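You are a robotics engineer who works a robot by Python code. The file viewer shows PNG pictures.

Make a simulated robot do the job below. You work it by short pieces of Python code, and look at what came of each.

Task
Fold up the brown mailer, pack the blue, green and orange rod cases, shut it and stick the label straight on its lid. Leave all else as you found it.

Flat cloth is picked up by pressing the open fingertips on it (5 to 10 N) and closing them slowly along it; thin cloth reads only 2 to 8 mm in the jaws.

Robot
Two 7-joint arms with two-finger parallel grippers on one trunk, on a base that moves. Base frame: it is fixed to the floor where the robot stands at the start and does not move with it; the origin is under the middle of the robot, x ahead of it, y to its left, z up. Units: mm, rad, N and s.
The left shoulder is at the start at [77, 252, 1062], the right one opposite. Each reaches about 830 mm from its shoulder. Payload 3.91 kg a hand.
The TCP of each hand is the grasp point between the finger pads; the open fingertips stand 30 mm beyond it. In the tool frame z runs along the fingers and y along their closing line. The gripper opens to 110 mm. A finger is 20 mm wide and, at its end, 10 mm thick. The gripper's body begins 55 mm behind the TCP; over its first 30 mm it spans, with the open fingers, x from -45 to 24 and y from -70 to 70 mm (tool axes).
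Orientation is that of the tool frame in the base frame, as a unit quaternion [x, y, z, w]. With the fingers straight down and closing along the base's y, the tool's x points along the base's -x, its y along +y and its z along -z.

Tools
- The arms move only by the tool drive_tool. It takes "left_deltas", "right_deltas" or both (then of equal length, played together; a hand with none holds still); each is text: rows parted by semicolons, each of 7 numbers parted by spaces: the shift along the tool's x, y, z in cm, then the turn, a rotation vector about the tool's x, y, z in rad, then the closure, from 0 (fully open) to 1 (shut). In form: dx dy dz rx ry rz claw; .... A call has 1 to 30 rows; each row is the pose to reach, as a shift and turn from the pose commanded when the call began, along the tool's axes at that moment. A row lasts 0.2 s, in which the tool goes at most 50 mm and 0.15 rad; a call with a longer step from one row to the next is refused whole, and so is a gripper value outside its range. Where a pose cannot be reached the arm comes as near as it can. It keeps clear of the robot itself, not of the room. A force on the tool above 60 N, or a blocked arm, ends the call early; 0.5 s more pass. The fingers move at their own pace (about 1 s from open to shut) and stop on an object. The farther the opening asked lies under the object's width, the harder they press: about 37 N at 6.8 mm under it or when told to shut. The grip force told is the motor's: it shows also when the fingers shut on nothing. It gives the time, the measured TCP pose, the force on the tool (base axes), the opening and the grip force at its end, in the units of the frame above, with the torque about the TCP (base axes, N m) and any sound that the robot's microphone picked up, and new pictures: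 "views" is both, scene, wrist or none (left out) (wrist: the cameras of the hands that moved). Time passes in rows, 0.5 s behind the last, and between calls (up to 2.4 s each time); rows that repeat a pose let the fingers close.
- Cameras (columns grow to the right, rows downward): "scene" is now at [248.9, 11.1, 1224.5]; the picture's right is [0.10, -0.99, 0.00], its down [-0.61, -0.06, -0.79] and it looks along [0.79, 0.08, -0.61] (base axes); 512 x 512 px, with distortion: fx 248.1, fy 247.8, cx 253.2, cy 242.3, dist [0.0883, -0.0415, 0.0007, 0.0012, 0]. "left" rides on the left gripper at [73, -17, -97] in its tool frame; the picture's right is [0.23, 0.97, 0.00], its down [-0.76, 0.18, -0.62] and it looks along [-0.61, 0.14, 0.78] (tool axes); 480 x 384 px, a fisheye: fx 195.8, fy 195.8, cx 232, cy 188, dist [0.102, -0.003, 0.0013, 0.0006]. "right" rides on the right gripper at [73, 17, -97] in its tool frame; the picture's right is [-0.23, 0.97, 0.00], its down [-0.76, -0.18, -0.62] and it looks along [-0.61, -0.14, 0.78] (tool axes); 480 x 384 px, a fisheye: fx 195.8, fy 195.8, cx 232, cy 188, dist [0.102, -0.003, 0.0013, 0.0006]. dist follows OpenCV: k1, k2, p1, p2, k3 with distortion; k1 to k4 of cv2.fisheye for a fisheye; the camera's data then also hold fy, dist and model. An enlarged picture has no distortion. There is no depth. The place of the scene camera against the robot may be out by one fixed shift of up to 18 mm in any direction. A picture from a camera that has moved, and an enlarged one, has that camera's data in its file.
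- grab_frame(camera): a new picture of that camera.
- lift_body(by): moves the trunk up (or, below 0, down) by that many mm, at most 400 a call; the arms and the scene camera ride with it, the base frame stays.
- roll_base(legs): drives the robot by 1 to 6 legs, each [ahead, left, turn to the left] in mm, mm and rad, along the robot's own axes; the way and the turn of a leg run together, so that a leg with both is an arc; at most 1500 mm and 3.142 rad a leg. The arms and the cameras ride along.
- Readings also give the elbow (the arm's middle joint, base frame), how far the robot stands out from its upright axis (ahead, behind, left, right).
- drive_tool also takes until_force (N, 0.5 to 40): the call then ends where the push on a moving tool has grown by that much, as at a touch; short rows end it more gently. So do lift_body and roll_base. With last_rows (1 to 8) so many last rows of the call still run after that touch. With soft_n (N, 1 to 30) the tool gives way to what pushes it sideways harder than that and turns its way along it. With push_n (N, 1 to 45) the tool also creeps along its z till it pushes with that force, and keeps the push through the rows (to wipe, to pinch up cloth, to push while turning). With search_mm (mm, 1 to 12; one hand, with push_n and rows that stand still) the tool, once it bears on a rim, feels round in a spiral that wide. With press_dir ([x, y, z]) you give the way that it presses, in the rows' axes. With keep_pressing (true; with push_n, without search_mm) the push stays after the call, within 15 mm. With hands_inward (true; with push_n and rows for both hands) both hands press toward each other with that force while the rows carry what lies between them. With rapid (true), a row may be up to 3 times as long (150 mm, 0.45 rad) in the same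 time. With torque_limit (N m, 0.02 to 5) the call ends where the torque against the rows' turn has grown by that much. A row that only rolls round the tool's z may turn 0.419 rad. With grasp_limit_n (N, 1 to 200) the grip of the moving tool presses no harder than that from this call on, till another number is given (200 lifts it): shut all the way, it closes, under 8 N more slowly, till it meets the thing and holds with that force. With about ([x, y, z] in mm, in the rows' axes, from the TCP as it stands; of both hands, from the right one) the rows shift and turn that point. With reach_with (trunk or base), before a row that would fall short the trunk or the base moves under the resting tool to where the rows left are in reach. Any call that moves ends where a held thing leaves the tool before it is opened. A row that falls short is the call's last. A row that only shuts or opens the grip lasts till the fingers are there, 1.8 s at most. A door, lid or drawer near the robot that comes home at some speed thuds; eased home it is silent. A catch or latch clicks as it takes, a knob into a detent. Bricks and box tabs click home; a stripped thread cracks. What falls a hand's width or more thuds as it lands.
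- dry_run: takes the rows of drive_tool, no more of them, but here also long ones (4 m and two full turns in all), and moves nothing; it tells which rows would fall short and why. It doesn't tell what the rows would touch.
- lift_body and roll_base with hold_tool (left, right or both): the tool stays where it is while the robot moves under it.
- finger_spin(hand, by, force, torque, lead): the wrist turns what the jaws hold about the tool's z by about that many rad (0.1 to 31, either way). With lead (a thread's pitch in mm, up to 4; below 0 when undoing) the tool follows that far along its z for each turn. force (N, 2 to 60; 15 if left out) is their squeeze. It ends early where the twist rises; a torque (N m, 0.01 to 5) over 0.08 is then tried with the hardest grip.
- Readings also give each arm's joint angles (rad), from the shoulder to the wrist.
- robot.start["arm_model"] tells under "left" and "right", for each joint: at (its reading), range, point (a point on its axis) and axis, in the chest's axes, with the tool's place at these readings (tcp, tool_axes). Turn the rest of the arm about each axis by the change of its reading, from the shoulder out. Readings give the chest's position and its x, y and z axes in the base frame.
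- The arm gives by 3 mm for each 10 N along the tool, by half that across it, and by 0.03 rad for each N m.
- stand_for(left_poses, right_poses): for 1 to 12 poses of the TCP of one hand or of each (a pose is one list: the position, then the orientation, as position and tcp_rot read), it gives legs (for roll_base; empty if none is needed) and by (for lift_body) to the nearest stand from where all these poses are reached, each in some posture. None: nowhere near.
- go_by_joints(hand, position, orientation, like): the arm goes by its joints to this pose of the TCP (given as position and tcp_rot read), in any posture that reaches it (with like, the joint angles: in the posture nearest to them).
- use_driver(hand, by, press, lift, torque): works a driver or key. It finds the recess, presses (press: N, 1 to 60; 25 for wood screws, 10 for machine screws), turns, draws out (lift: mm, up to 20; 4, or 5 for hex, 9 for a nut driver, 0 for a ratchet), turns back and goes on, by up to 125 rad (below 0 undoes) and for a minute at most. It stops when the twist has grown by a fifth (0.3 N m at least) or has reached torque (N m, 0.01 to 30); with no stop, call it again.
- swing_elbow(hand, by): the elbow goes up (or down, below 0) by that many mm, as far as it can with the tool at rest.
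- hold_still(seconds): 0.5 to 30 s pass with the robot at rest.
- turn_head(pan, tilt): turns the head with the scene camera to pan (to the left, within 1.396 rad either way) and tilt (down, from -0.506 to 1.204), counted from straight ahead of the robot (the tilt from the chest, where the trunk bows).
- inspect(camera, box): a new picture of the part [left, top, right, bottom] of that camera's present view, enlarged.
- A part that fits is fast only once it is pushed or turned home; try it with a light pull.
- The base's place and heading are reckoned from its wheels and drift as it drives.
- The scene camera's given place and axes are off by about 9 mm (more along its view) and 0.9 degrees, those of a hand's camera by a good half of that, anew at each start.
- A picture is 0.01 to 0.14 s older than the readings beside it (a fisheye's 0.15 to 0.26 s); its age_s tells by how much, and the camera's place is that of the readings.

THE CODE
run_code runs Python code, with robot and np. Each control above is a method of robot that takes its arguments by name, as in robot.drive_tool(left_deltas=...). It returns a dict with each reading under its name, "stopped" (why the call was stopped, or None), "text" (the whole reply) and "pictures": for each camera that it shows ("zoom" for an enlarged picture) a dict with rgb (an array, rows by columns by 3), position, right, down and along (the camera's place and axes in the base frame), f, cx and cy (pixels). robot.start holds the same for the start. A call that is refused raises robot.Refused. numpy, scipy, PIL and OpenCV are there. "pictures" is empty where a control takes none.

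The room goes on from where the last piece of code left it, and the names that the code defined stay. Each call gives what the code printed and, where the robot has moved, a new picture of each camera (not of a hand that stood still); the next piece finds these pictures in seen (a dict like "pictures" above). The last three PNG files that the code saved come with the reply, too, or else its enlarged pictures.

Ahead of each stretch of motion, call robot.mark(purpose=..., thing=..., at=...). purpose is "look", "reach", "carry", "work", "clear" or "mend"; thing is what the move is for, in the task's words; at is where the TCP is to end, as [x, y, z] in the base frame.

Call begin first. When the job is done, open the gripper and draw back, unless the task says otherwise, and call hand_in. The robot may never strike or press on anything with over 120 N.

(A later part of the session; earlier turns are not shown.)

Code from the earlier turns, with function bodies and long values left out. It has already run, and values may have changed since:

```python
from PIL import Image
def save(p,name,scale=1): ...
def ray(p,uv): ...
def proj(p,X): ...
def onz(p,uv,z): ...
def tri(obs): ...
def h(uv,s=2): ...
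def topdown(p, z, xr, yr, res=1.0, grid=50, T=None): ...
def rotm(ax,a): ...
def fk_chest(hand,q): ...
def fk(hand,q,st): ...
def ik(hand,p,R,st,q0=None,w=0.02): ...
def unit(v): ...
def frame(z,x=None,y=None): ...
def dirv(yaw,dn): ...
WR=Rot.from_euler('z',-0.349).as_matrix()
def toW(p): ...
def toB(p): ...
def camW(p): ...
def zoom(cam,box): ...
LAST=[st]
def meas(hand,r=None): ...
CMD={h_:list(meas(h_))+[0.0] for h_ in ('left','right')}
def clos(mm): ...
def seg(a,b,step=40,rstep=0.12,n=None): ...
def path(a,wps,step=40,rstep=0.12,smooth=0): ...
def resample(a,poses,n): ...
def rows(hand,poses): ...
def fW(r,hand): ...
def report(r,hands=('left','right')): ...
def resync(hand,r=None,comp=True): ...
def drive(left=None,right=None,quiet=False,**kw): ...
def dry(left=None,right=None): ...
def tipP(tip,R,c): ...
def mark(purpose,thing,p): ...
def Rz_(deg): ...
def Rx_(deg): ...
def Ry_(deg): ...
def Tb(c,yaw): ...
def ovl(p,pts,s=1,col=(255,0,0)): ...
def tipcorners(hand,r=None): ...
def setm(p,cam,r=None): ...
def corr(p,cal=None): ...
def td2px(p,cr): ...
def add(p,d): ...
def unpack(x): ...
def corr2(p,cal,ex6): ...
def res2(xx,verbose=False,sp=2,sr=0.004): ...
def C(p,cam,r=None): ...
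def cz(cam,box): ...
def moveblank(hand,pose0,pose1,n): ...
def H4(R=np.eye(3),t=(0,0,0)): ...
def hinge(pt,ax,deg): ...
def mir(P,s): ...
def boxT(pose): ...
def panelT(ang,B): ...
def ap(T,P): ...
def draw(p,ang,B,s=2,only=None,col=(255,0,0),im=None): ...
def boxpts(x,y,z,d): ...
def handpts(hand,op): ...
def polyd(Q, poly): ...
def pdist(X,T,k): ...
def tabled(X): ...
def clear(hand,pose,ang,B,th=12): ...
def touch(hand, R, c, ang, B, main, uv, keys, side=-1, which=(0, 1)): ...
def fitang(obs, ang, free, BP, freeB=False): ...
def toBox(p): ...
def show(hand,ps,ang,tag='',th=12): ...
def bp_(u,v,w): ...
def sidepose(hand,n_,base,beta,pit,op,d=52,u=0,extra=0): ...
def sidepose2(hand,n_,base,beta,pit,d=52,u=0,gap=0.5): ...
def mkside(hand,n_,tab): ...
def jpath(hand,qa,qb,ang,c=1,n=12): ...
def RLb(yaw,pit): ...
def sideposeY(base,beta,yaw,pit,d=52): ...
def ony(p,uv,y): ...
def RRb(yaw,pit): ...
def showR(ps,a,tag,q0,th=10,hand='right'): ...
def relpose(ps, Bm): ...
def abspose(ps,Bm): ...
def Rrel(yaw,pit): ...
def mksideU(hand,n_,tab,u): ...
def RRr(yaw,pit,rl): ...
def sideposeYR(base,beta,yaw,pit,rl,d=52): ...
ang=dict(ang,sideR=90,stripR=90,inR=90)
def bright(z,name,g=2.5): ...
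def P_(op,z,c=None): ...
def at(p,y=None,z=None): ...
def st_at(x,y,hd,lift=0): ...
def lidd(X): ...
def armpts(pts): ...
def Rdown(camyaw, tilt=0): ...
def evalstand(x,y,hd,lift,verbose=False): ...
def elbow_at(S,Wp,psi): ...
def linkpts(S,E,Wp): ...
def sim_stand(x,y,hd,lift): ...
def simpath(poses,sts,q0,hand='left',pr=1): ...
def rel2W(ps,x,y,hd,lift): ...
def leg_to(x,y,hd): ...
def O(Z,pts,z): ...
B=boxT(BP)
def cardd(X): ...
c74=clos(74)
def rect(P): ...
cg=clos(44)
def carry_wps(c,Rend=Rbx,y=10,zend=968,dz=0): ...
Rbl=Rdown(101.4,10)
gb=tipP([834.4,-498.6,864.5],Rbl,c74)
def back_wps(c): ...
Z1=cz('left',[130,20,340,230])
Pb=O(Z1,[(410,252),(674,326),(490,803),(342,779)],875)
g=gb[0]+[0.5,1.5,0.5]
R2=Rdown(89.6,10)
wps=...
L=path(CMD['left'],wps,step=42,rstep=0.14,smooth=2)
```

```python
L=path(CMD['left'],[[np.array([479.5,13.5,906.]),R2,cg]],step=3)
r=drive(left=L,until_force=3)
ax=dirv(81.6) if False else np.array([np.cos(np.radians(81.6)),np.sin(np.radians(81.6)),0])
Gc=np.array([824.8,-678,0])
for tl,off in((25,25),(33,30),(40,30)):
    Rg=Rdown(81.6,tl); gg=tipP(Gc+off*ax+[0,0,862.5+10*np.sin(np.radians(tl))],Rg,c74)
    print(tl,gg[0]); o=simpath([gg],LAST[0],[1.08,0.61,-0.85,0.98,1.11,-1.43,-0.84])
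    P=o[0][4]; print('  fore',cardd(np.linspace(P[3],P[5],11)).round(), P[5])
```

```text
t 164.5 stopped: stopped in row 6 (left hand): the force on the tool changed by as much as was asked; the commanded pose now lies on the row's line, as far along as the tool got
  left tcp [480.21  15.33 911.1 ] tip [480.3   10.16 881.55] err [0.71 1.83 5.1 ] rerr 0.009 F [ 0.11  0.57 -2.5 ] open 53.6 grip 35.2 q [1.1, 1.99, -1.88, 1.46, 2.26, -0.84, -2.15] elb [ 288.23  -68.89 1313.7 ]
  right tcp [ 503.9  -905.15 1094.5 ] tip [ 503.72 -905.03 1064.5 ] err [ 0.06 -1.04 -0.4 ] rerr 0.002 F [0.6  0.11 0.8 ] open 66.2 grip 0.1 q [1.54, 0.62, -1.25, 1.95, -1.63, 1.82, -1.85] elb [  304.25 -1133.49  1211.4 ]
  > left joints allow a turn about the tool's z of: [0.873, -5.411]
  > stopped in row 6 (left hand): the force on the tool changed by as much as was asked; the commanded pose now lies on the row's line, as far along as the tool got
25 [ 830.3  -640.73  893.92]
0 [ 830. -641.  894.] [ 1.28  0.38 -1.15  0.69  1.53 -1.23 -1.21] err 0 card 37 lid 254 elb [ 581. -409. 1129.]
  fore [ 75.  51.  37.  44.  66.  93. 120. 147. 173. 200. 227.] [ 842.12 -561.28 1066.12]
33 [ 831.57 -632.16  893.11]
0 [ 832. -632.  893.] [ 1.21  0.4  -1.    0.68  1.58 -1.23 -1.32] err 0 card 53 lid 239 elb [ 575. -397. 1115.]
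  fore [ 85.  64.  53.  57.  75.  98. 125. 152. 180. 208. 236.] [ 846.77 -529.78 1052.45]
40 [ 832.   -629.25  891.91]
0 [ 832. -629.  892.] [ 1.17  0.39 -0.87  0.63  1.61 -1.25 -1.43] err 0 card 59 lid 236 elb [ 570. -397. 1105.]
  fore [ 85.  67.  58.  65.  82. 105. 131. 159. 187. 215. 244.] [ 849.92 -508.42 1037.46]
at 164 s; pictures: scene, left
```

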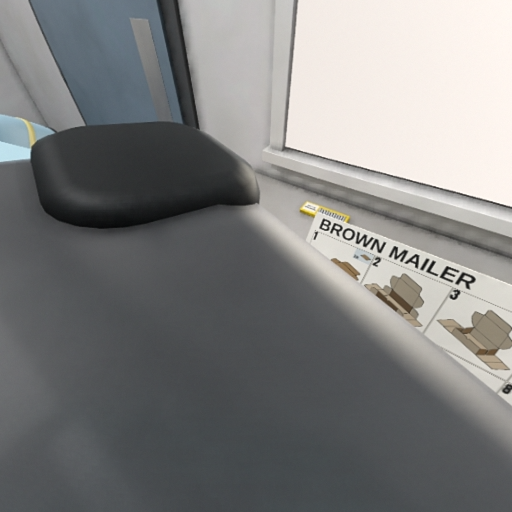

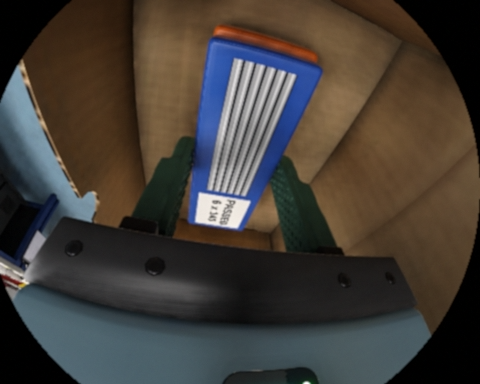

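```python
b=LAST[0]['robot x, y, heading']; cur=toW([b[0],b[1],0]); h0=np.degrees(b[2]+0.349)
print(cur,h0,toW(LAST[0]['chest position']), toW(fk('left',LAST[0]['left_joint angles'],LAST[0])[2][1]))
def st_move(s,x,y,hd):
    b=s['robot x, y, heading']; c=toW([b[0],b[1],0]); h=np.degrees(b[2]+0.349); Rr=Rz_(hd-h); s2=dict(s)
    s2['chest position']=toB(np.array([x,y,0])+Rr@(toW(s['chest position'])-c))
    s2['chest axes']=(WR@Rr@WR.T@np.array(s['chest axes']).T).T
    pb=toB([x,y,0]); s2['robot x, y, heading']=[pb[0],pb[1],np.radians(hd)-0.349]
    return s2
piv=np.array([504,-905,0.])
for dh,ex in((-8,(0,0)),(-10,(0,0)),(-10,(-5,25))):
    o_=piv+Rz_(dh)@(cur-piv)+[ex[0],ex[1],0]; s=st_move(LAST[0],o_[0],o_[1],h0+dh); print('stand',o_,h0+dh)
    for tl,off in((15,15),(25,20),(33,25)):
        Rg=Rdown(81.6,tl); gg=tipP(Gc+off*ax+[0,0,862.5+10*np.sin(np.radians(tl))],Rg,c74)
        for q0 in ([1.08,0.61,-0.85,0.98,1.11,-1.43,-0.84],[1.0,0.5,-0.5,1.1,0.9,-1.6,-0.84]):
            o=simpath([gg],s,q0,pr=0); P=o[0][4]; print('  ',tl,'card %.0f lid %.0f'%(o[0][2],o[0][3]),P[3].round(),o[0][0])
```

```text
[ 176.12 -634.      0.  ] -19.938931270552647 [ 166.74 -629.   1257.4 ] [ 271.54 -398.98 1254.38]
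stand [ 217.02 -591.      0.  ] -27.938931270552647
   15 card 93 lid 224 [ 657. -362. 1137.] [ 1.29  0.57 -1.34  1.13  1.42 -1.21 -0.73]
   15 card 93 lid 222 [ 656. -362. 1134.] [ 1.28  0.57 -1.31  1.13  1.4  -1.22 -0.73]
   25 card 112 lid 190 [ 645. -333. 1115.] [ 1.16  0.64 -1.16  1.17  1.47 -1.15 -0.84]
   25 card 110 lid 187 [ 641. -335. 1106.] [ 1.13  0.62 -1.09  1.17  1.42 -1.18 -0.85]
   33 card 126 lid 164 [ 632. -317. 1093.] [ 1.05  0.66 -0.99  1.18  1.51 -1.12 -0.96]
   33 card 124 lid 164 [ 627. -319. 1085.] [ 1.01  0.64 -0.91  1.18  1.46 -1.16 -0.97]
stand [ 228.16 -581.18    0.  ] -29.938931270552647
   15 card 110 lid 217 [ 675. -350. 1136.] [ 1.27  0.62 -1.34  1.22  1.4  -1.2  -0.65]
   15 card 110 lid 215 [ 674. -350. 1133.] [ 1.26  0.62 -1.31  1.22  1.39 -1.21 -0.66]
   25 card 126 lid 183 [ 662. -319. 1113.] [ 1.14  0.69 -1.16  1.27  1.44 -1.13 -0.77]
   25 card 125 lid 181 [ 659. -320. 1107.] [ 1.11  0.68 -1.11  1.27  1.41 -1.15 -0.77]
   33 card 139 lid 157 [ 647. -302. 1091.] [ 1.    0.71 -0.97  1.28  1.49 -1.1  -0.89]
   33 card 138 lid 155 [ 641. -306. 1079.] [ 0.95  0.68 -0.87  1.28  1.42 -1.15 -0.9 ]
stand [ 223.16 -556.18    0.  ] -29.938931270552647
   15 card 106 lid 215 [ 670. -353. 1136.] [ 1.29  0.54 -1.34  1.12  1.4  -1.2  -0.67]
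   15 card 105 lid 213 [ 669. -353. 1132.] [ 1.28  0.54 -1.31  1.12  1.38 -1.22 -0.68]
   25 card 124 lid 181 [ 660. -321. 1112.] [ 1.17  0.61 -1.16  1.18  1.44 -1.13 -0.78]
   25 card 123 lid 179 [ 657. -322. 1107.] [ 1.14  0.6  -1.11  1.18  1.4  -1.16 -0.78]
   33 card 139 lid 156 [ 646. -302. 1090.] [ 1.04  0.64 -0.99  1.2   1.47 -1.1  -0.89]
   33 card 138 lid 155 [ 642. -305. 1081.] [ 1.01  0.62 -0.91  1.2   1.42 -1.14 -0.9 ]
at 164 s; pictures: none, as the robot has not moved
```

```python
p0=CMD['left'][0].copy()
mark('clear','blue rod case',[478,-40,995])
r=drive(left=[[p0,R2,c74]],quiet=True)
Rq=Rdown(89.6,22)
wps=[[np.array([480,14,968.]),R2,c74],[np.array([478,-40,998.]),R2,c74],[np.array([474,-160,1002.]),R2,c74],[np.array([505,-270,1002.]),Rdown(92,10),c74],[np.array([600,-335,1002.]),Rdown(92,12),c74],[np.array([715,-410,992.]),Rdown(91,18),c74],[np.array([762,-492,975.]),Rq,c74]]
L=path(CMD['left'],wps,step=44,rstep=0.14,smooth=2); print(len(L))
mark('reach','green rod case',[828,-655,894])
r=drive(left=L)
```

```text
20
t 169.6 stopped: None
  left tcp [ 759.42 -493.46  974.5 ] tip [ 759.06 -504.67  946.68] err [-2.58 -1.46 -0.5 ] rerr 0.010 F [-0.1  -0.89 -0.1 ] open 74.8 grip 0.0 q [0.98, 0.89, -0.76, 1.53, 1.4, -1.46, -0.81] elb [ 525.41 -227.02 1118.3 ]
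  right tcp [ 503.67 -905.98 1095.1 ] tip [ 503.55 -905.86 1065.1 ] err [-0.17 -1.87  0.2 ] rerr 0.002 F [ 0.41  0.04 -0.4 ] open 66.2 grip 0.0 q [1.54, 0.62, -1.25, 1.95, -1.63, 1.82, -1.85] elb [  308.04 -1132.22  1210.1 ]
  > left joints allow a turn about the tool's z of: [2.094, -3.84]
at 170 s; pictures: scene, left
```

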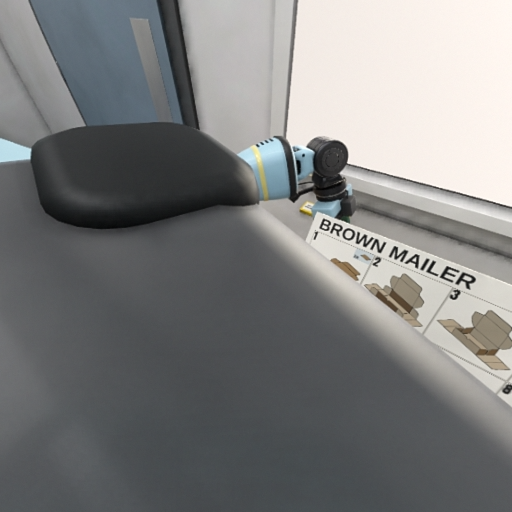

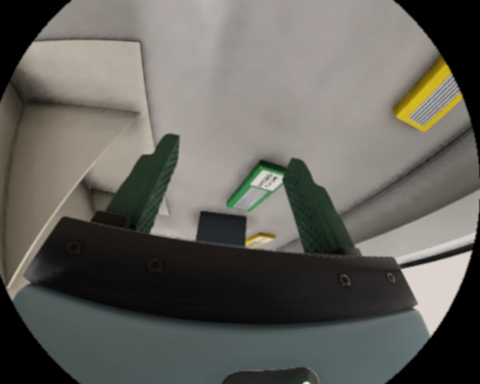

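```python
Zg0=cz('left',[160,140,300,260]); bright(Zg0,'a.png',1.4)
o_=piv+Rz_(-8)@(cur-piv)
lg=leg_to(o_[0],o_[1],h0-8); print(lg)
r=robot.roll_base(legs=[lg]); LAST[0]=r; print(r['stopped'])
b=r['robot x, y, heading']; print(toW([b[0],b[1],0]),np.degrees(b[2]+0.349))
for h_ in('left','right'): resync(h_); print(h_,meas(h_)[0],toW(r[h_+'_elbow']))
CMD['left'][2]=c74
Zg1=cz('left',[140,120,300,260]); bright(Zg1,'b.png',1.4)
```

```text
[20.10046077634026, 55.9380836366533, -0.1396263401595464]
None
[ 216.32 -590.95    0.  ] -28.017636181897256
left [ 814.52 -533.74  973.3 ] [ 616.5  -236.97 1117.8 ]
right [ 504.21 -904.83 1094.6 ] [  274.9  -1103.73  1209.4 ]
at 171 s; pictures: scene, right, left, a.png, b.png
```

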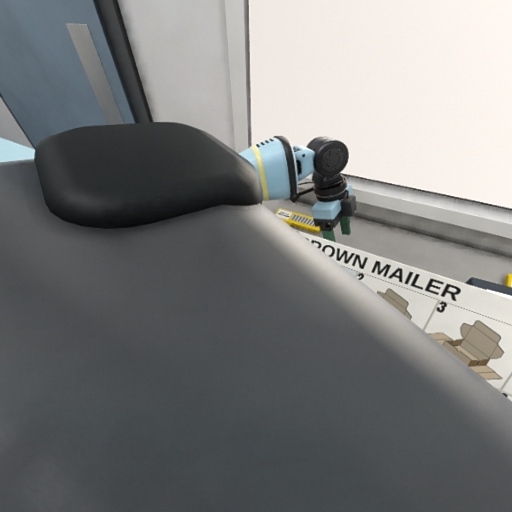

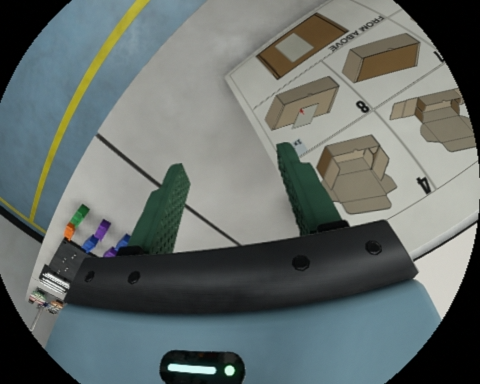

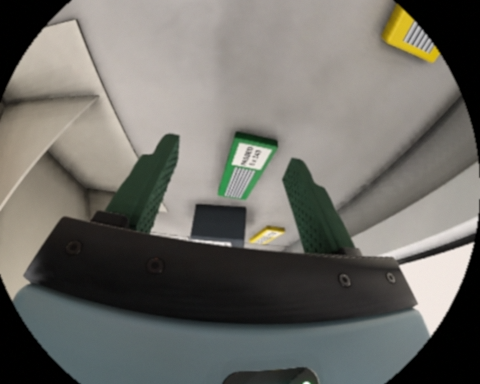

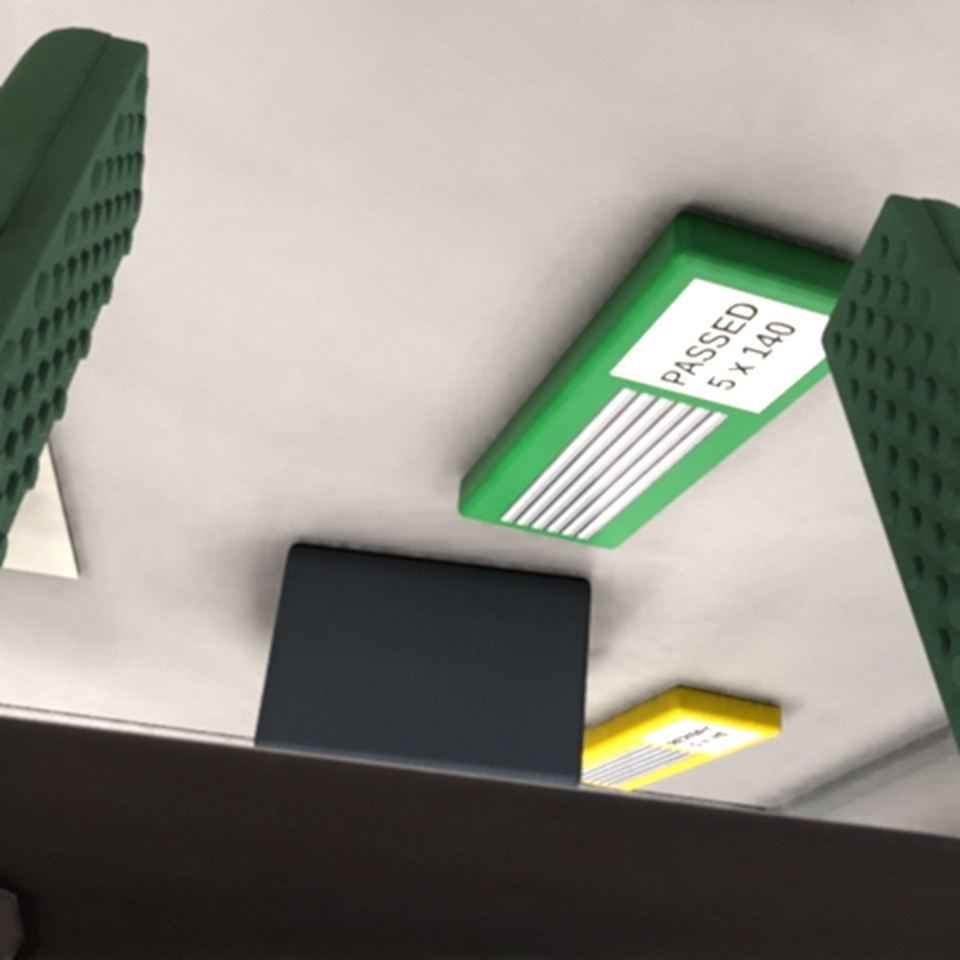

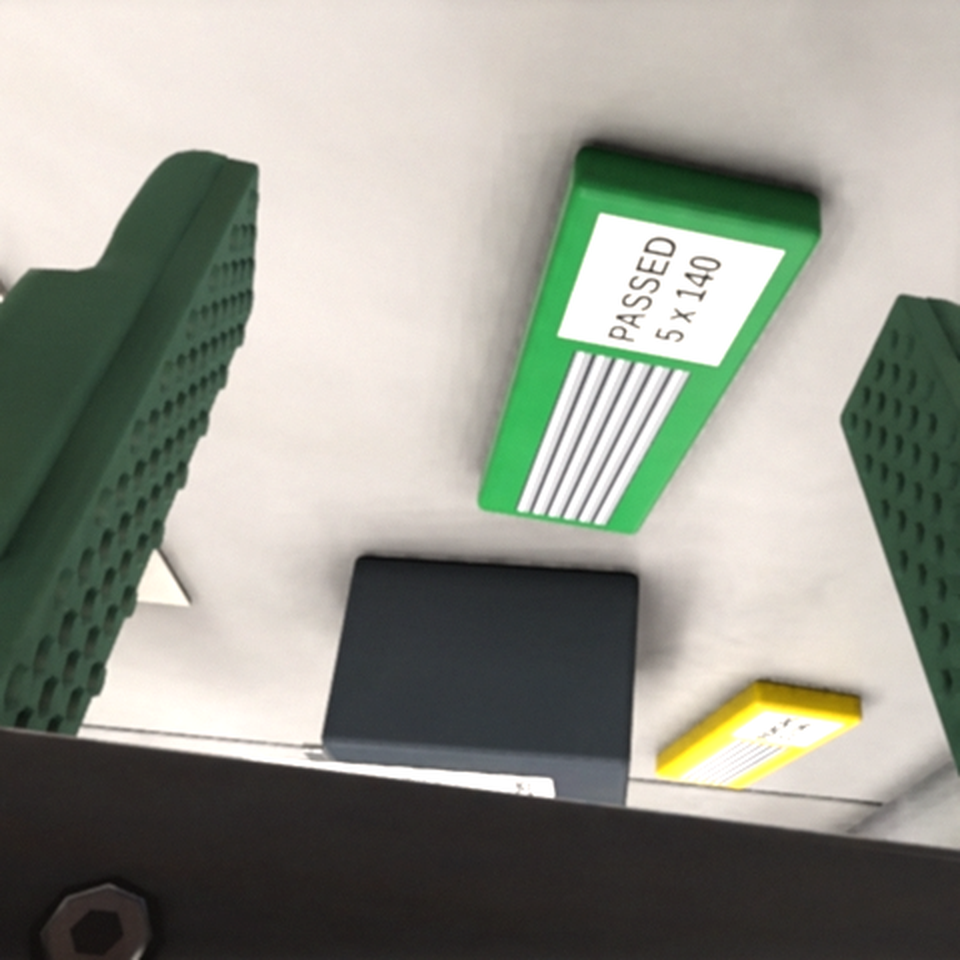

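```python
Pg=O(Zg1,[(573,182),(823,230),(637,534),(477,507)],874); print(Pg,rect(Pg))
print('stand bottom',O(Zg1,[(357,556),(639,574)],860), O(Zg0,[(291,543),(591,578)],860))
for z_ in (925,935,945,955): print(z_,O(Zg1,[(323,750),(631,766),(552,779)],z_))
Zs3=cz('scene',[440,250,512,322]); bright(Zs3,'a.png',1.3)
```

```text
[[ 812.42 -600.15  874.  ]
 [ 865.15 -607.02  874.  ]
 [ 843.9  -759.9   874.  ]
 [ 790.84 -751.25  874.  ]] (array([ 828.1, -679.6,  874. ]), array([ 53.2, 154.3,  53.8, 152.6]), np.float64(-98.0))
stand bottom [[ 740.44 -832.82  860.  ]
 [ 851.47 -824.16  860.  ]] [[ 739.18 -839.09  860.  ]
 [ 851.62 -830.26  860.  ]]
925 [[ 732.15 -882.7   925.  ]
 [ 855.63 -861.54  925.  ]
 [ 826.26 -895.53  925.  ]]
935 [[ 739.83 -840.53  935.  ]
 [ 851.66 -821.36  935.  ]
 [ 825.06 -852.15  935.  ]]
945 [[ 747.5  -798.36  945.  ]
 [ 847.7  -781.18  945.  ]
 [ 823.87 -808.77  945.  ]]
955 [[ 755.18 -756.18  955.  ]
 [ 843.74 -741.    955.  ]
 [ 822.67 -765.38  955.  ]]
at 171 s; pictures: a.png
```

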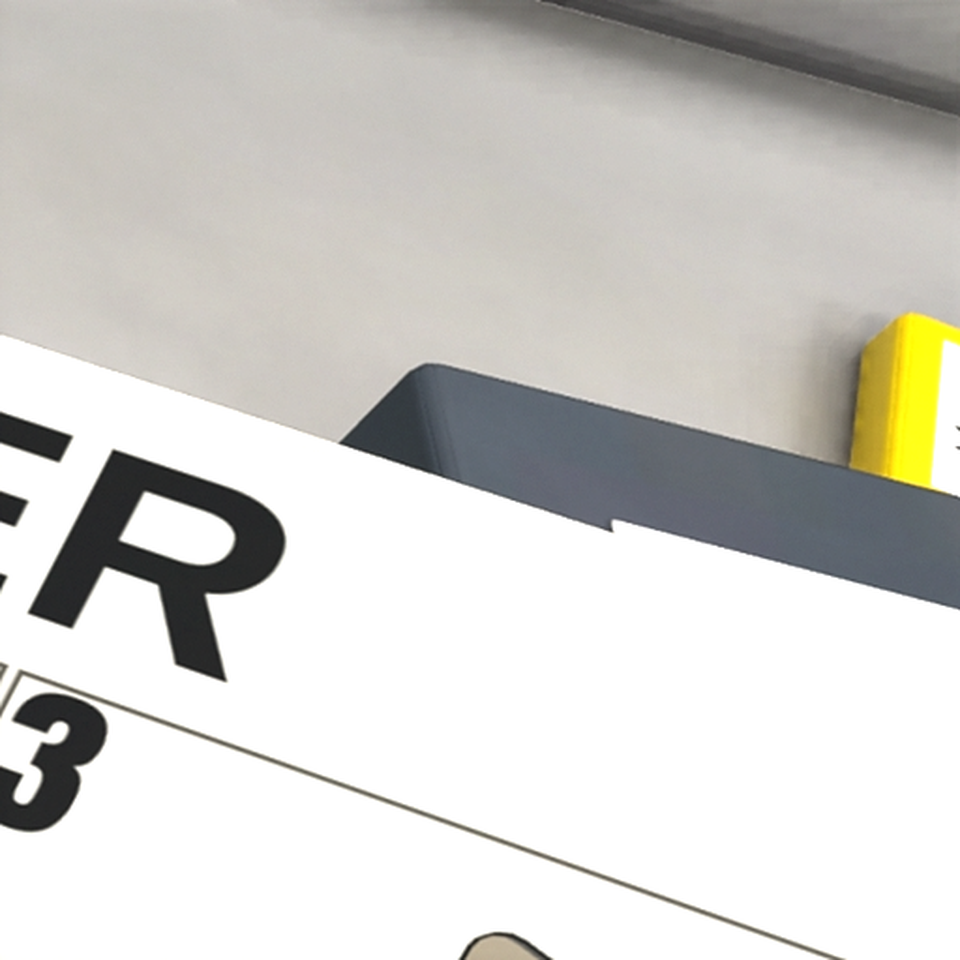

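```python
Rg=Rdown(82,22); ax=np.array([np.cos(np.radians(82)),np.sin(np.radians(82)),0])
gg=tipP(np.array([828.1,-679.6,867.0])+10*ax,Rg,c74); g=gg[0]; print(g)
L=path(CMD['left'],[[g+[-2,45,50],Rg,c74],[g+[0,10,20],Rg,c74],[g,Rg,clos(70)]],step=32,smooth=1)
o=simpath(L,LAST[0],LAST[0]['left_joint angles'],pr=2)
L+=[[g,Rg,cg]]
r=drive(left=L)
Zg2=cz('left',[150,150,310,260]); bright(Zg2,'b.png',1.2)
```

```text
[ 831.06 -658.57  894.82]
0 [ 819. -560.  964.] [ 1.3   0.93 -1.28  1.48  1.59 -1.21 -0.76] err 0 card 157 lid 155 elb [ 643. -247. 1170.]
2 [ 828. -611.  943.] [ 1.32  0.78 -1.33  1.34  1.57 -1.17 -0.75] err 0 card 135 lid 184 elb [ 656. -295. 1160.]
4 [ 831. -647.  914.] [ 1.28  0.65 -1.3   1.21  1.52 -1.15 -0.77] err 0 card 112 lid 204 elb [ 657. -334. 1140.]
5 [ 831. -659.  895.] [ 1.25  0.6  -1.28  1.14  1.49 -1.14 -0.79] err 0 card 102 lid 210 elb [ 654. -350. 1128.]
t 173.2 stopped: None
  left tcp [ 833.47 -658.06  895.7 ] tip [ 831.82 -669.24  867.91] err [2.42 0.51 0.88] rerr 0.005 F [-0.78 -0.5   0.5 ] open 53.5 grip 33.8 q [1.07, 0.51, -0.88, 1.11, 1.22, -1.33, -0.86] elb [ 632.18 -365.45 1082.9 ]
  right tcp [ 503.91 -905.47 1095.  ] tip [ 503.74 -905.34 1065.  ] err [-0.3  -0.64  0.4 ] rerr 0.000 F [0.15 0.48 1.3 ] open 66.2 grip 0.0 q [1.54, 0.62, -1.25, 1.95, -1.63, 1.82, -1.85] elb [  274.9  -1103.73  1209.4 ]
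  > left joints allow a turn about the tool's z of: [2.094, -4.538]
at 173 s; pictures: scene, left, b.png
```

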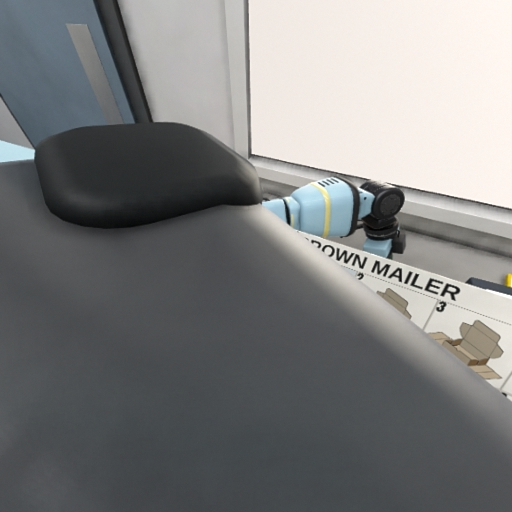

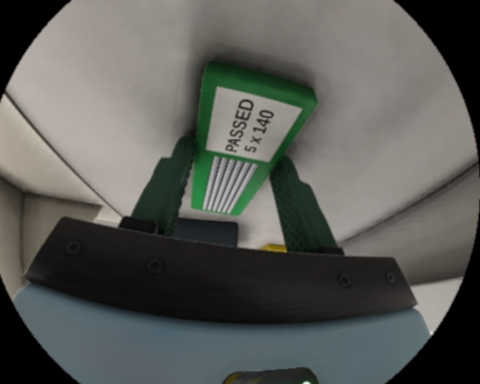

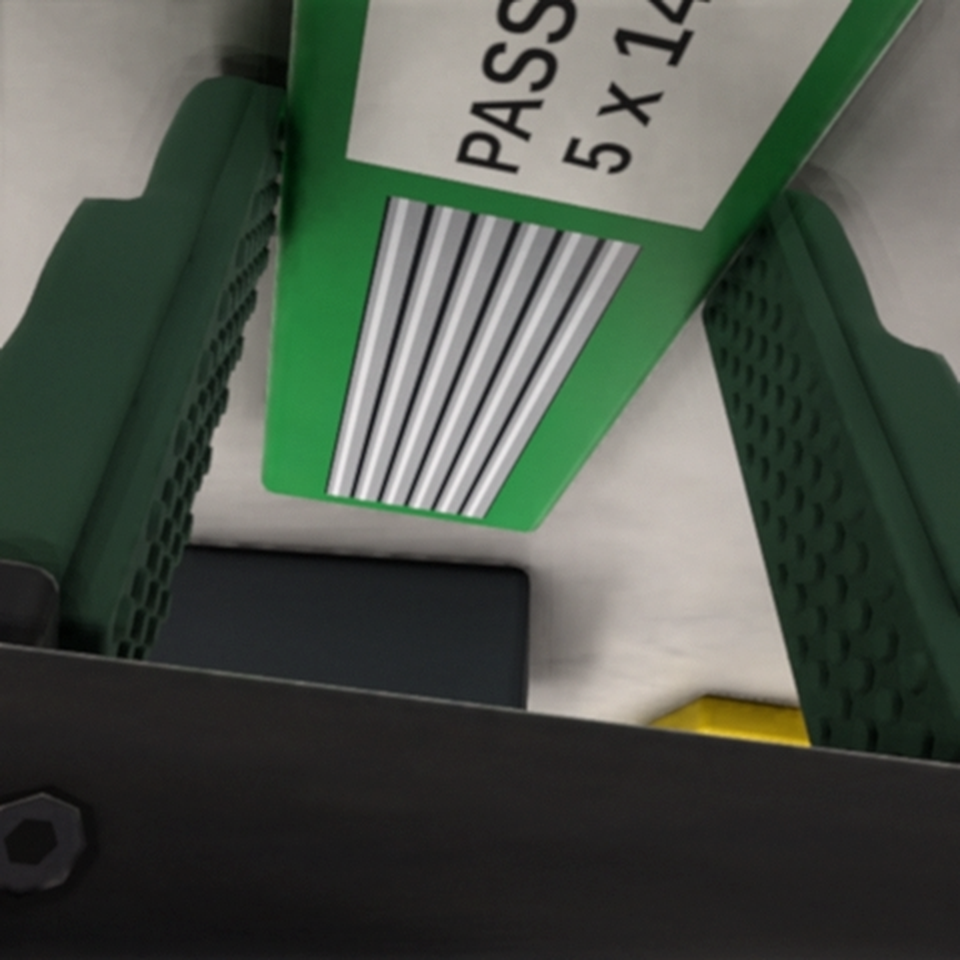

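```python
mark('carry','green rod case',[481,30,930])
L=path(CMD['left'],[[g+[0,6,35],Rg,cg],[np.array([812,-585,1005.]),Rg,cg]],step=36,smooth=1)
r=drive(left=L)
Zl1=cz('left',[165,190,275,260]); bright(Zl1,'b.png',1.1)
print(r['text'][-900:])
```

```text
t 174.5 stopped: None
  left tcp [ 814.2  -585.79 1003.5 ] tip [ 812.53 -596.89  975.68] err [ 2.2  -0.79 -1.5 ] rerr 0.007 F [ 0.15  0.16 -2.  ] open 53.2 grip 33.0 q [1.08, 0.78, -0.79, 1.51, 1.35, -1.52, -0.71] elb [ 630.93 -276.62 1122.7 ]
  right tcp [ 503.69 -905.44 1094.5 ] tip [ 503.52 -905.31 1064.5 ] err [-0.52 -0.62 -0.1 ] rerr 0.000 F [ 0.68 -0.39  0.1 ] open 66.2 grip 0.1 q [1.53, 0.62, -1.25, 1.95, -1.63, 1.82, -1.85] elb [  275.63 -1099.    1209.  ]
  > left joints allow a turn about the tool's z of: [2.269, -4.014]
03, -0.164, 0.097]
left_force: [0.2, 0.1, -2.0]
left_ft_torque: [0.04, -0.04, -0.03]
left_opening: 53.2
left_gripper_force: 33.0
left_joint angles: [1.077, 0.778, -0.791, 1.506, 1.354, -1.52, -0.709]
left_elbow: [746.3, -141.5, 1122.7]
right_position: [411.7, -688.9, 1094.5]
right_tcp_rot: [0.406, 0.914, 0.002, -0.003]
right_force: [0.5, -0.6, 0.1]
right_ft_torque: [0.03, -0.01, 0.02]
right_opening: 66.2
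right_gripper_force: 0.1
right_joint angles: [1.534, 0.621, -1.253, 1.946, -1.63, 1.819, -1.848]
right_elbow: [131.2, -792.8, 1209.0]
left joints allow a turn about the tool's z of: [2.269, -4.014]
trunk travel left (down, up): [-508.0, 7.0]
robot x, y, heading: [249.4, -294.9, -0.838]
stands out: [578.0, 280.0, 551.0, 493.0]
chest position: [242.1, -285.4, 1258.6]
chest axes: [[0.6619, -0.7348, -0.1483], [0.743, 0.6693, -0.0001], [0.0993, -0.1101, 0.9889]]
head pan, tilt: [0.949, 0.798]
at 174 s; pictures: scene, left, b.png
```

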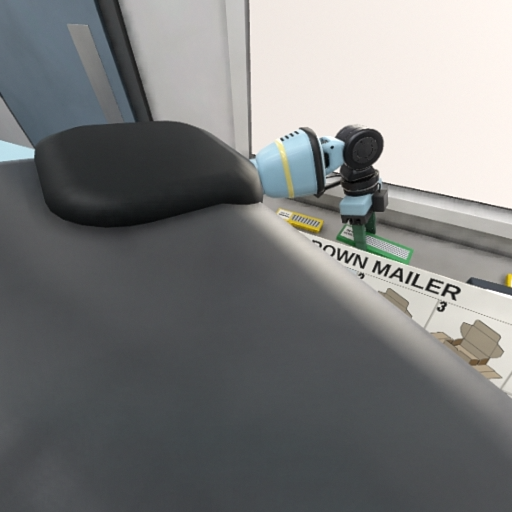

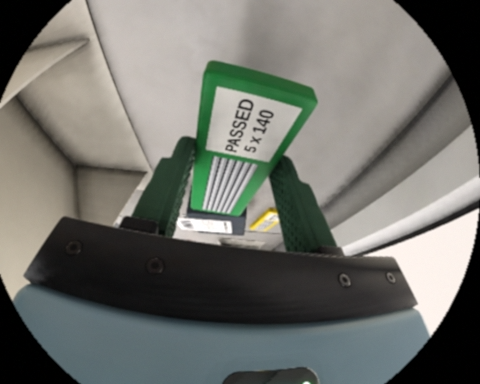

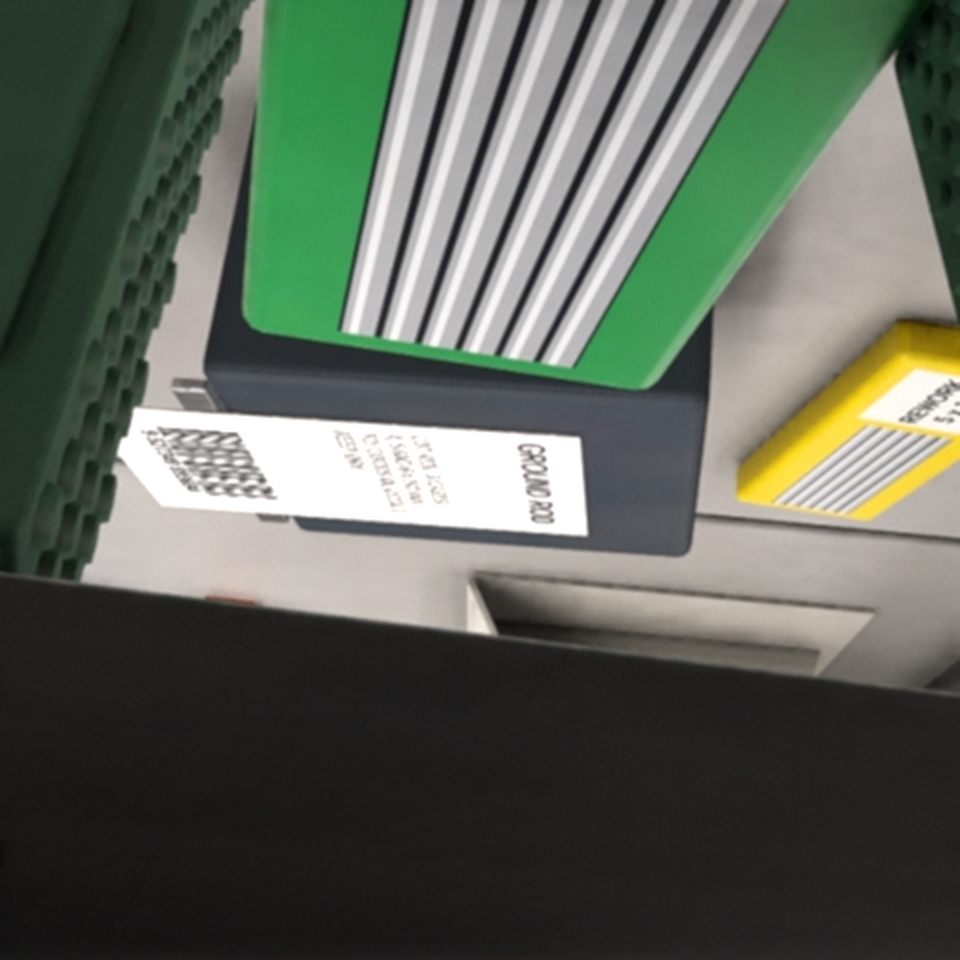

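```python
for z_ in (935,937,939):
    print(z_,'stand top',O(Zl1,[(203,372),(708,402),(691,557),(296,530)],z_).round(0).tolist())
    print('   label',O(Zl1,[(134,407),(580,435),(587,536),(160,505)],z_).round(0).tolist())
    print('   bar',O(Zl1,[(173,391),(208,394),(260,520),(289,523)],z_).round(0).tolist())
print('other card base',O(Zl1,[(470,577),(875,610)],860),'table seam',O(Zl1,[(700,516),(958,540)],860),'yellow2',O(Zl1,[(897,355),(738,497),(866,521)],875))
print(tri([(Zl1,(580/2,435/2)),(Zs3,(612/2,520/2))]), tri([(Zl1,(708/2,402/2)),(Zs3,(420/2,366/2))]))
```

```text
935 stand top [[733.0, -835.0, 935.0], [847.0, -825.0, 935.0], [858.0, -953.0, 935.0], [741.0, -963.0, 935.0]]
   label [[712.0, -864.0, 935.0], [820.0, -855.0, 935.0], [826.0, -941.0, 935.0], [704.0, -949.0, 935.0]]
   bar [[724.0, -850.0, 935.0], [732.0, -850.0, 935.0], [732.0, -955.0, 935.0], [740.0, -956.0, 935.0]]
937 stand top [[735.0, -830.0, 937.0], [846.0, -819.0, 937.0], [857.0, -945.0, 937.0], [742.0, -955.0, 937.0]]
   label [[714.0, -858.0, 937.0], [820.0, -849.0, 937.0], [826.0, -934.0, 937.0], [705.0, -942.0, 937.0]]
   bar [[725.0, -844.0, 937.0], [734.0, -844.0, 937.0], [733.0, -948.0, 937.0], [741.0, -948.0, 937.0]]
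939 stand top [[736.0, -824.0, 939.0], [846.0, -814.0, 939.0], [856.0, -938.0, 939.0], [744.0, -948.0, 939.0]]
   label [[715.0, -852.0, 939.0], [820.0, -843.0, 939.0], [826.0, -926.0, 939.0], [707.0, -934.0, 939.0]]
   bar [[727.0, -838.0, 939.0], [735.0, -838.0, 939.0], [734.0, -940.0, 939.0], [742.0, -941.0, 939.0]]
other card base [[  781.74 -1304.22   860.  ]
 [  985.1  -1296.77   860.  ]] table seam [[  881.52 -1163.49   860.  ]
 [  992.74 -1164.16   860.  ]] yellow2 [[  913.93  -931.31   875.  ]
 [  887.38 -1083.91   875.  ]
 [  939.56 -1099.58   875.  ]]
(array([ 819.6 , -829.33,  943.94]), [0.3, 0.3]) (array([ 844.87, -808.88,  940.26]), [0.7, 0.7])
at 174 s; pictures: none, as the robot has not moved
```

```python
hi=[np.array([745,-505,1222.]),Rg,cg]
L=path(CMD['left'],[[np.array([795,-555,1110.]),Rg,cg],hi],step=44,smooth=1); dry(left=L)
def sweep(lg,items,n=10):
    b=LAST[0]['robot x, y, heading']; c=toW([b[0],b[1],0]); h=np.degrees(b[2]+0.349)
    for t in np.linspace(0,1,n+1)[1:]:
        th=lg[2]*t; k=np.sin(th/2)/(th/2) if abs(th)>1e-9 else 1; o_=c+Rz_(h)@(k*Rz_(np.degrees(th/2))@np.array([lg[0]*t,lg[1]*t,0]))
        s_='%.1f %s '%(t,o_[:2].round())
        for nm,P in items.items():
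            Q=o_+(np.atleast_2d(P)-c)@Rz_(np.degrees(th)).T
            s_+=' | %s %s card %.0f lid %.0f'%(nm,Q[0].round(),cardd(Q).min(),lidd(Q).min())
        print(s_)
lg=leg_to(50,10,0); print(lg)
rp,rR=meas('right')
RP=np.array([rp+rR@np.array(v) for v in [(0,0,30),(-10,48,30),(-10,-48,30),(-45,62,-55),(-45,-62,-55),(-10,50,-20),(-10,-50,-20)]])
CP=np.array([hi[0]+[0,0,-36]+ax*s_ for s_ in(-20,-97,57)])
sweep(lg,{'R':RP,'case':CP})
```

```text
DRY: every row is in reach
[-309.9817971076053, 547.9831982532082, 0.489]
0.1 [ 213. -528.]  | R [ 515. -828. 1065.] card 38 lid 624 | case [ 735. -436. 1186.] card 121 lid 286
0.2 [ 207. -465.]  | R [ 523. -750. 1065.] card 33 lid 545 | case [ 724. -348. 1186.] card 125 lid 225
0.3 [ 198. -403.]  | R [ 528. -672. 1065.] card 31 lid 465 | case [ 708. -261. 1186.] card 172 lid 155
0.4 [ 185. -341.]  | R [ 528. -594. 1065.] card 33 lid 386 | case [ 688. -174. 1186.] card 241 lid 101
0.5 [ 170. -280.]  | R [ 525. -516. 1065.] card 37 lid 308 | case [ 664.  -89. 1186.] card 318 lid 74
0.6 [ 152. -220.]  | R [ 518. -438. 1065.] card 62 lid 231 | case [ 636.   -5. 1186.] card 398 lid 48
0.7 [ 131. -161.]  | R [ 507. -361. 1065.] card 93 lid 159 | case [ 604.   78. 1186.] card 480 lid 37
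0.8 [ 107. -102.]  | R [ 492. -284. 1065.] card 154 lid 102 | case [ 567.  159. 1186.] card 563 lid 35
0.9 [ 80. -46.]  | R [ 473. -208. 1065.] card 227 lid 86 | case [ 527.  238. 1186.] card 645 lid 79
1.0 [50. 10.]  | R [ 451. -133. 1065.] card 304 lid 93 | case [ 483.  315. 1186.] card 728 lid 155
at 174 s; pictures: scene
```

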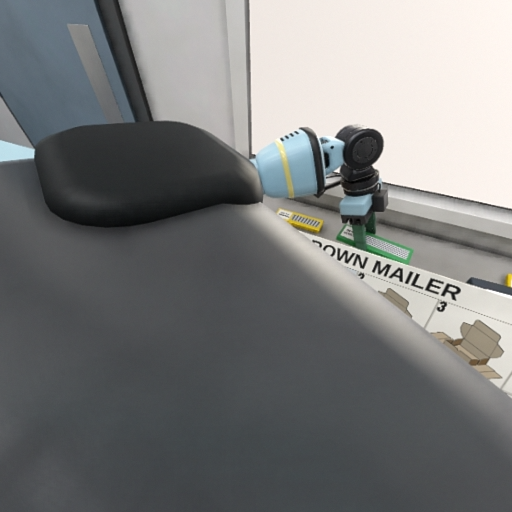

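```python
resync('right'); CMD['right'][2]=clos(66)
Rr_=resample([CMD['right'],[CMD['right'][0]+Rz_(-28)@np.array([-42,0,0.]),CMD['right'][1],clos(66)]],len(L)) if False else path(CMD['right'],[[CMD['right'][0]+Rz_(-28)@np.array([-42,0,0.]),CMD['right'][1],clos(66)]],step=42/len(L)+0.01)
print(len(L),len(Rr_))
r=drive(left=L,right=Rr_)
print(toW(r['left_elbow']))
```

```text
7 7
t 176.3 stopped: None
  left tcp [ 747.46 -505.9  1223.4 ] tip [ 745.88 -517.   1195.57] err [ 2.46 -0.9   1.4 ] rerr 0.004 F [-0.23  0.34 -1.3 ] open 53.2 grip 33.6 q [1.42, 1.03, -0.71, 1.81, 1.75, -1.85, -0.44] elb [ 637.99 -215.31 1224.6 ]
  right tcp [ 466.2  -884.61 1094.  ] tip [ 466.03 -884.47 1064.  ] err [-0.4   1.12 -0.5 ] rerr 0.000 F [ 0.42 -0.27  0.  ] open 66.2 grip 0.2 q [1.62, 0.68, -1.35, 2.11, -1.56, 1.74, -1.72] elb [  262.4  -1107.96  1233.4 ]
  > left joints allow a turn about the tool's z of: [2.443, -3.491]
  > right joints allow a turn about the tool's z of: [4.712, -1.222]
[ 637.99 -215.31 1224.6 ]
at 176 s; pictures: scene, right, left
```

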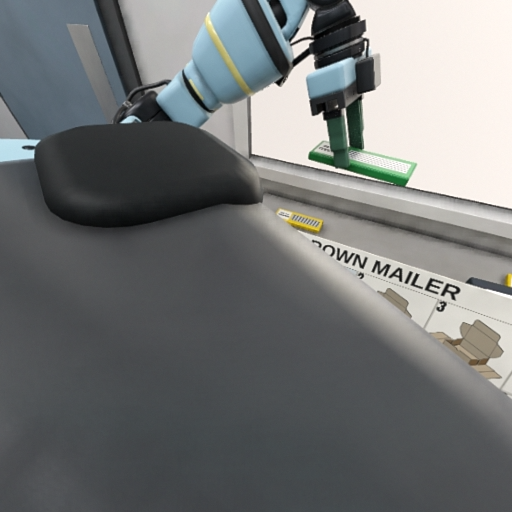

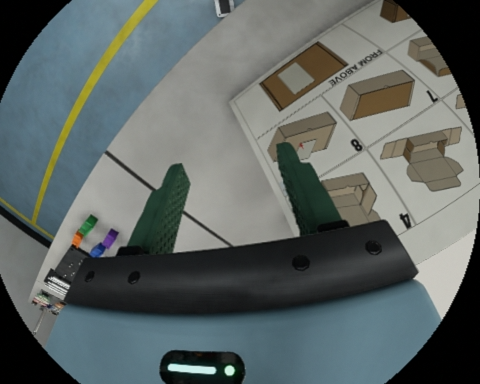

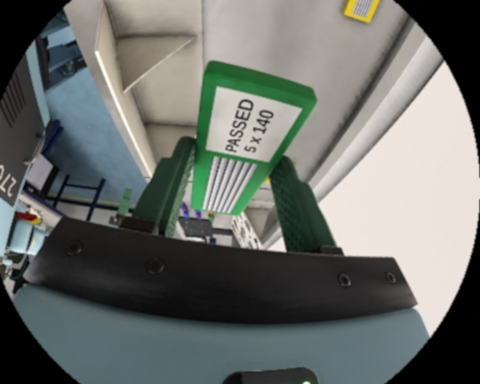

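```python
P=np.array([toW(x) for x in fk('left',LAST[0]['left_joint angles'],LAST[0])[2]])
lg=leg_to(50,10,0)
sweep(lg,{'elb':P[3],'upper':np.linspace(P[1],P[3],8),'fore':np.linspace(P[3],P[5],8)})
Ze=cz('scene',[100,40,220,160]); save(Ze,'a.png',1)
```

```text
0.1 [ 213. -528.]  | elb [ 613. -131. 1222.] card 356 lid 89 | upper [ 328. -302. 1256.] card 320 lid 89 | fore [ 613. -131. 1222.] card 303 lid 89
0.2 [ 207. -465.]  | elb [ 587.  -50. 1222.] card 437 lid 71 | upper [ 311. -234. 1256.] card 390 lid 71 | fore [ 587.  -50. 1222.] card 360 lid 71
0.3 [ 198. -403.]  | elb [ 557.   31. 1222.] card 518 lid 79 | upper [ 290. -167. 1256.] card 460 lid 79 | fore [ 557.   31. 1222.] card 418 lid 79
0.4 [ 185. -341.]  | elb [ 523.  109. 1222.] card 600 lid 100 | upper [ 266. -101. 1256.] card 527 lid 100 | fore [ 523.  109. 1222.] card 481 lid 100
0.5 [ 170. -280.]  | elb [ 485.  186. 1222.] card 682 lid 151 | upper [ 239.  -37. 1256.] card 592 lid 151 | fore [ 485.  186. 1222.] card 550 lid 139
0.6 [ 152. -220.]  | elb [ 444.  262. 1222.] card 763 lid 223 | upper [ 209.   27. 1256.] card 657 lid 223 | fore [ 444.  262. 1222.] card 622 lid 184
0.7 [ 131. -161.]  | elb [ 399.  335. 1222.] card 844 lid 282 | upper [ 175.   88. 1256.] card 723 lid 282 | fore [ 399.  335. 1222.] card 698 lid 235
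0.8 [ 107. -102.]  | elb [ 350.  405. 1222.] card 924 lid 354 | upper [ 139.  148. 1256.] card 790 lid 354 | fore [ 350.  405. 1222.] card 775 lid 288
0.9 [ 80. -46.]  | elb [ 298.  473. 1222.] card 1003 lid 431 | upper [ 100.  207. 1256.] card 857 lid 427 | fore [ 298.  473. 1222.] card 853 lid 344
1.0 [50. 10.]  | elb [ 243.  539. 1222.] card 1082 lid 511 | upper [  58.  263. 1256.] card 924 lid 502 | fore [ 243.  539. 1222.] card 932 lid 410
at 176 s; pictures: a.png
```

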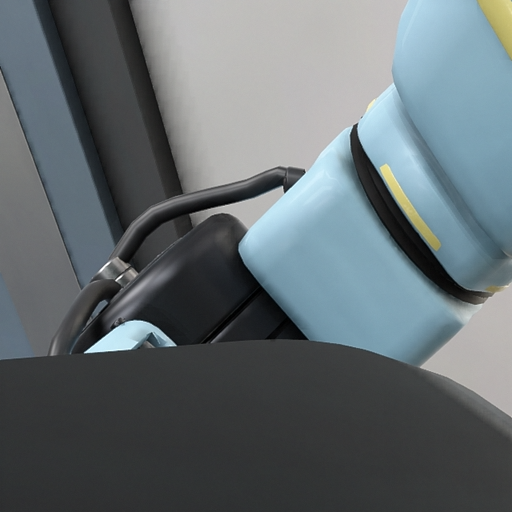

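```python
r=robot.swing_elbow(hand='left',by=55); LAST[0]=r; print(r['stopped'],toW(r['left_elbow']),meas('left')[0])
assert r['left_elbow'][2]>1260
lg=leg_to(50,10,0)
r=robot.roll_base(legs=[lg]); LAST[0]=r; print(r['stopped'],[l for l in r['text'].split('\n') if 'heard' in l])
r=robot.turn_head(pan=0.0,tilt=0.85); LAST[0]=r
b=r['robot x, y, heading']; print(toW([b[0],b[1],0]),np.degrees(b[2]+0.349))
for h_ in('left','right'): resync(h_); print(h_,meas(h_)[0],toW(r[h_+'_elbow']))
CMD['left'][2]=cg; CMD['right'][2]=clos(66)
Sa=C(r['pictures']['scene'],'scene')
im=draw(Sa,ang,B,s=2); (im if hasattr(im,'save') else Image.fromarray(im)).save('a.png')
```

```text
None [ 621.19 -190.78 1279.5 ] [ 746.3  -507.39 1224.  ]
None []
[ 41.41 -12.92   0.  ] 0.9740282517223972
left [ 465.77  319.64 1223.4 ] [ 197.47  537.   1279.3 ]
right [ 402.56 -148.81 1096.  ] [ 333.74 -444.26 1238.7 ]
at 185 s; pictures: scene, right, left, a.png
```

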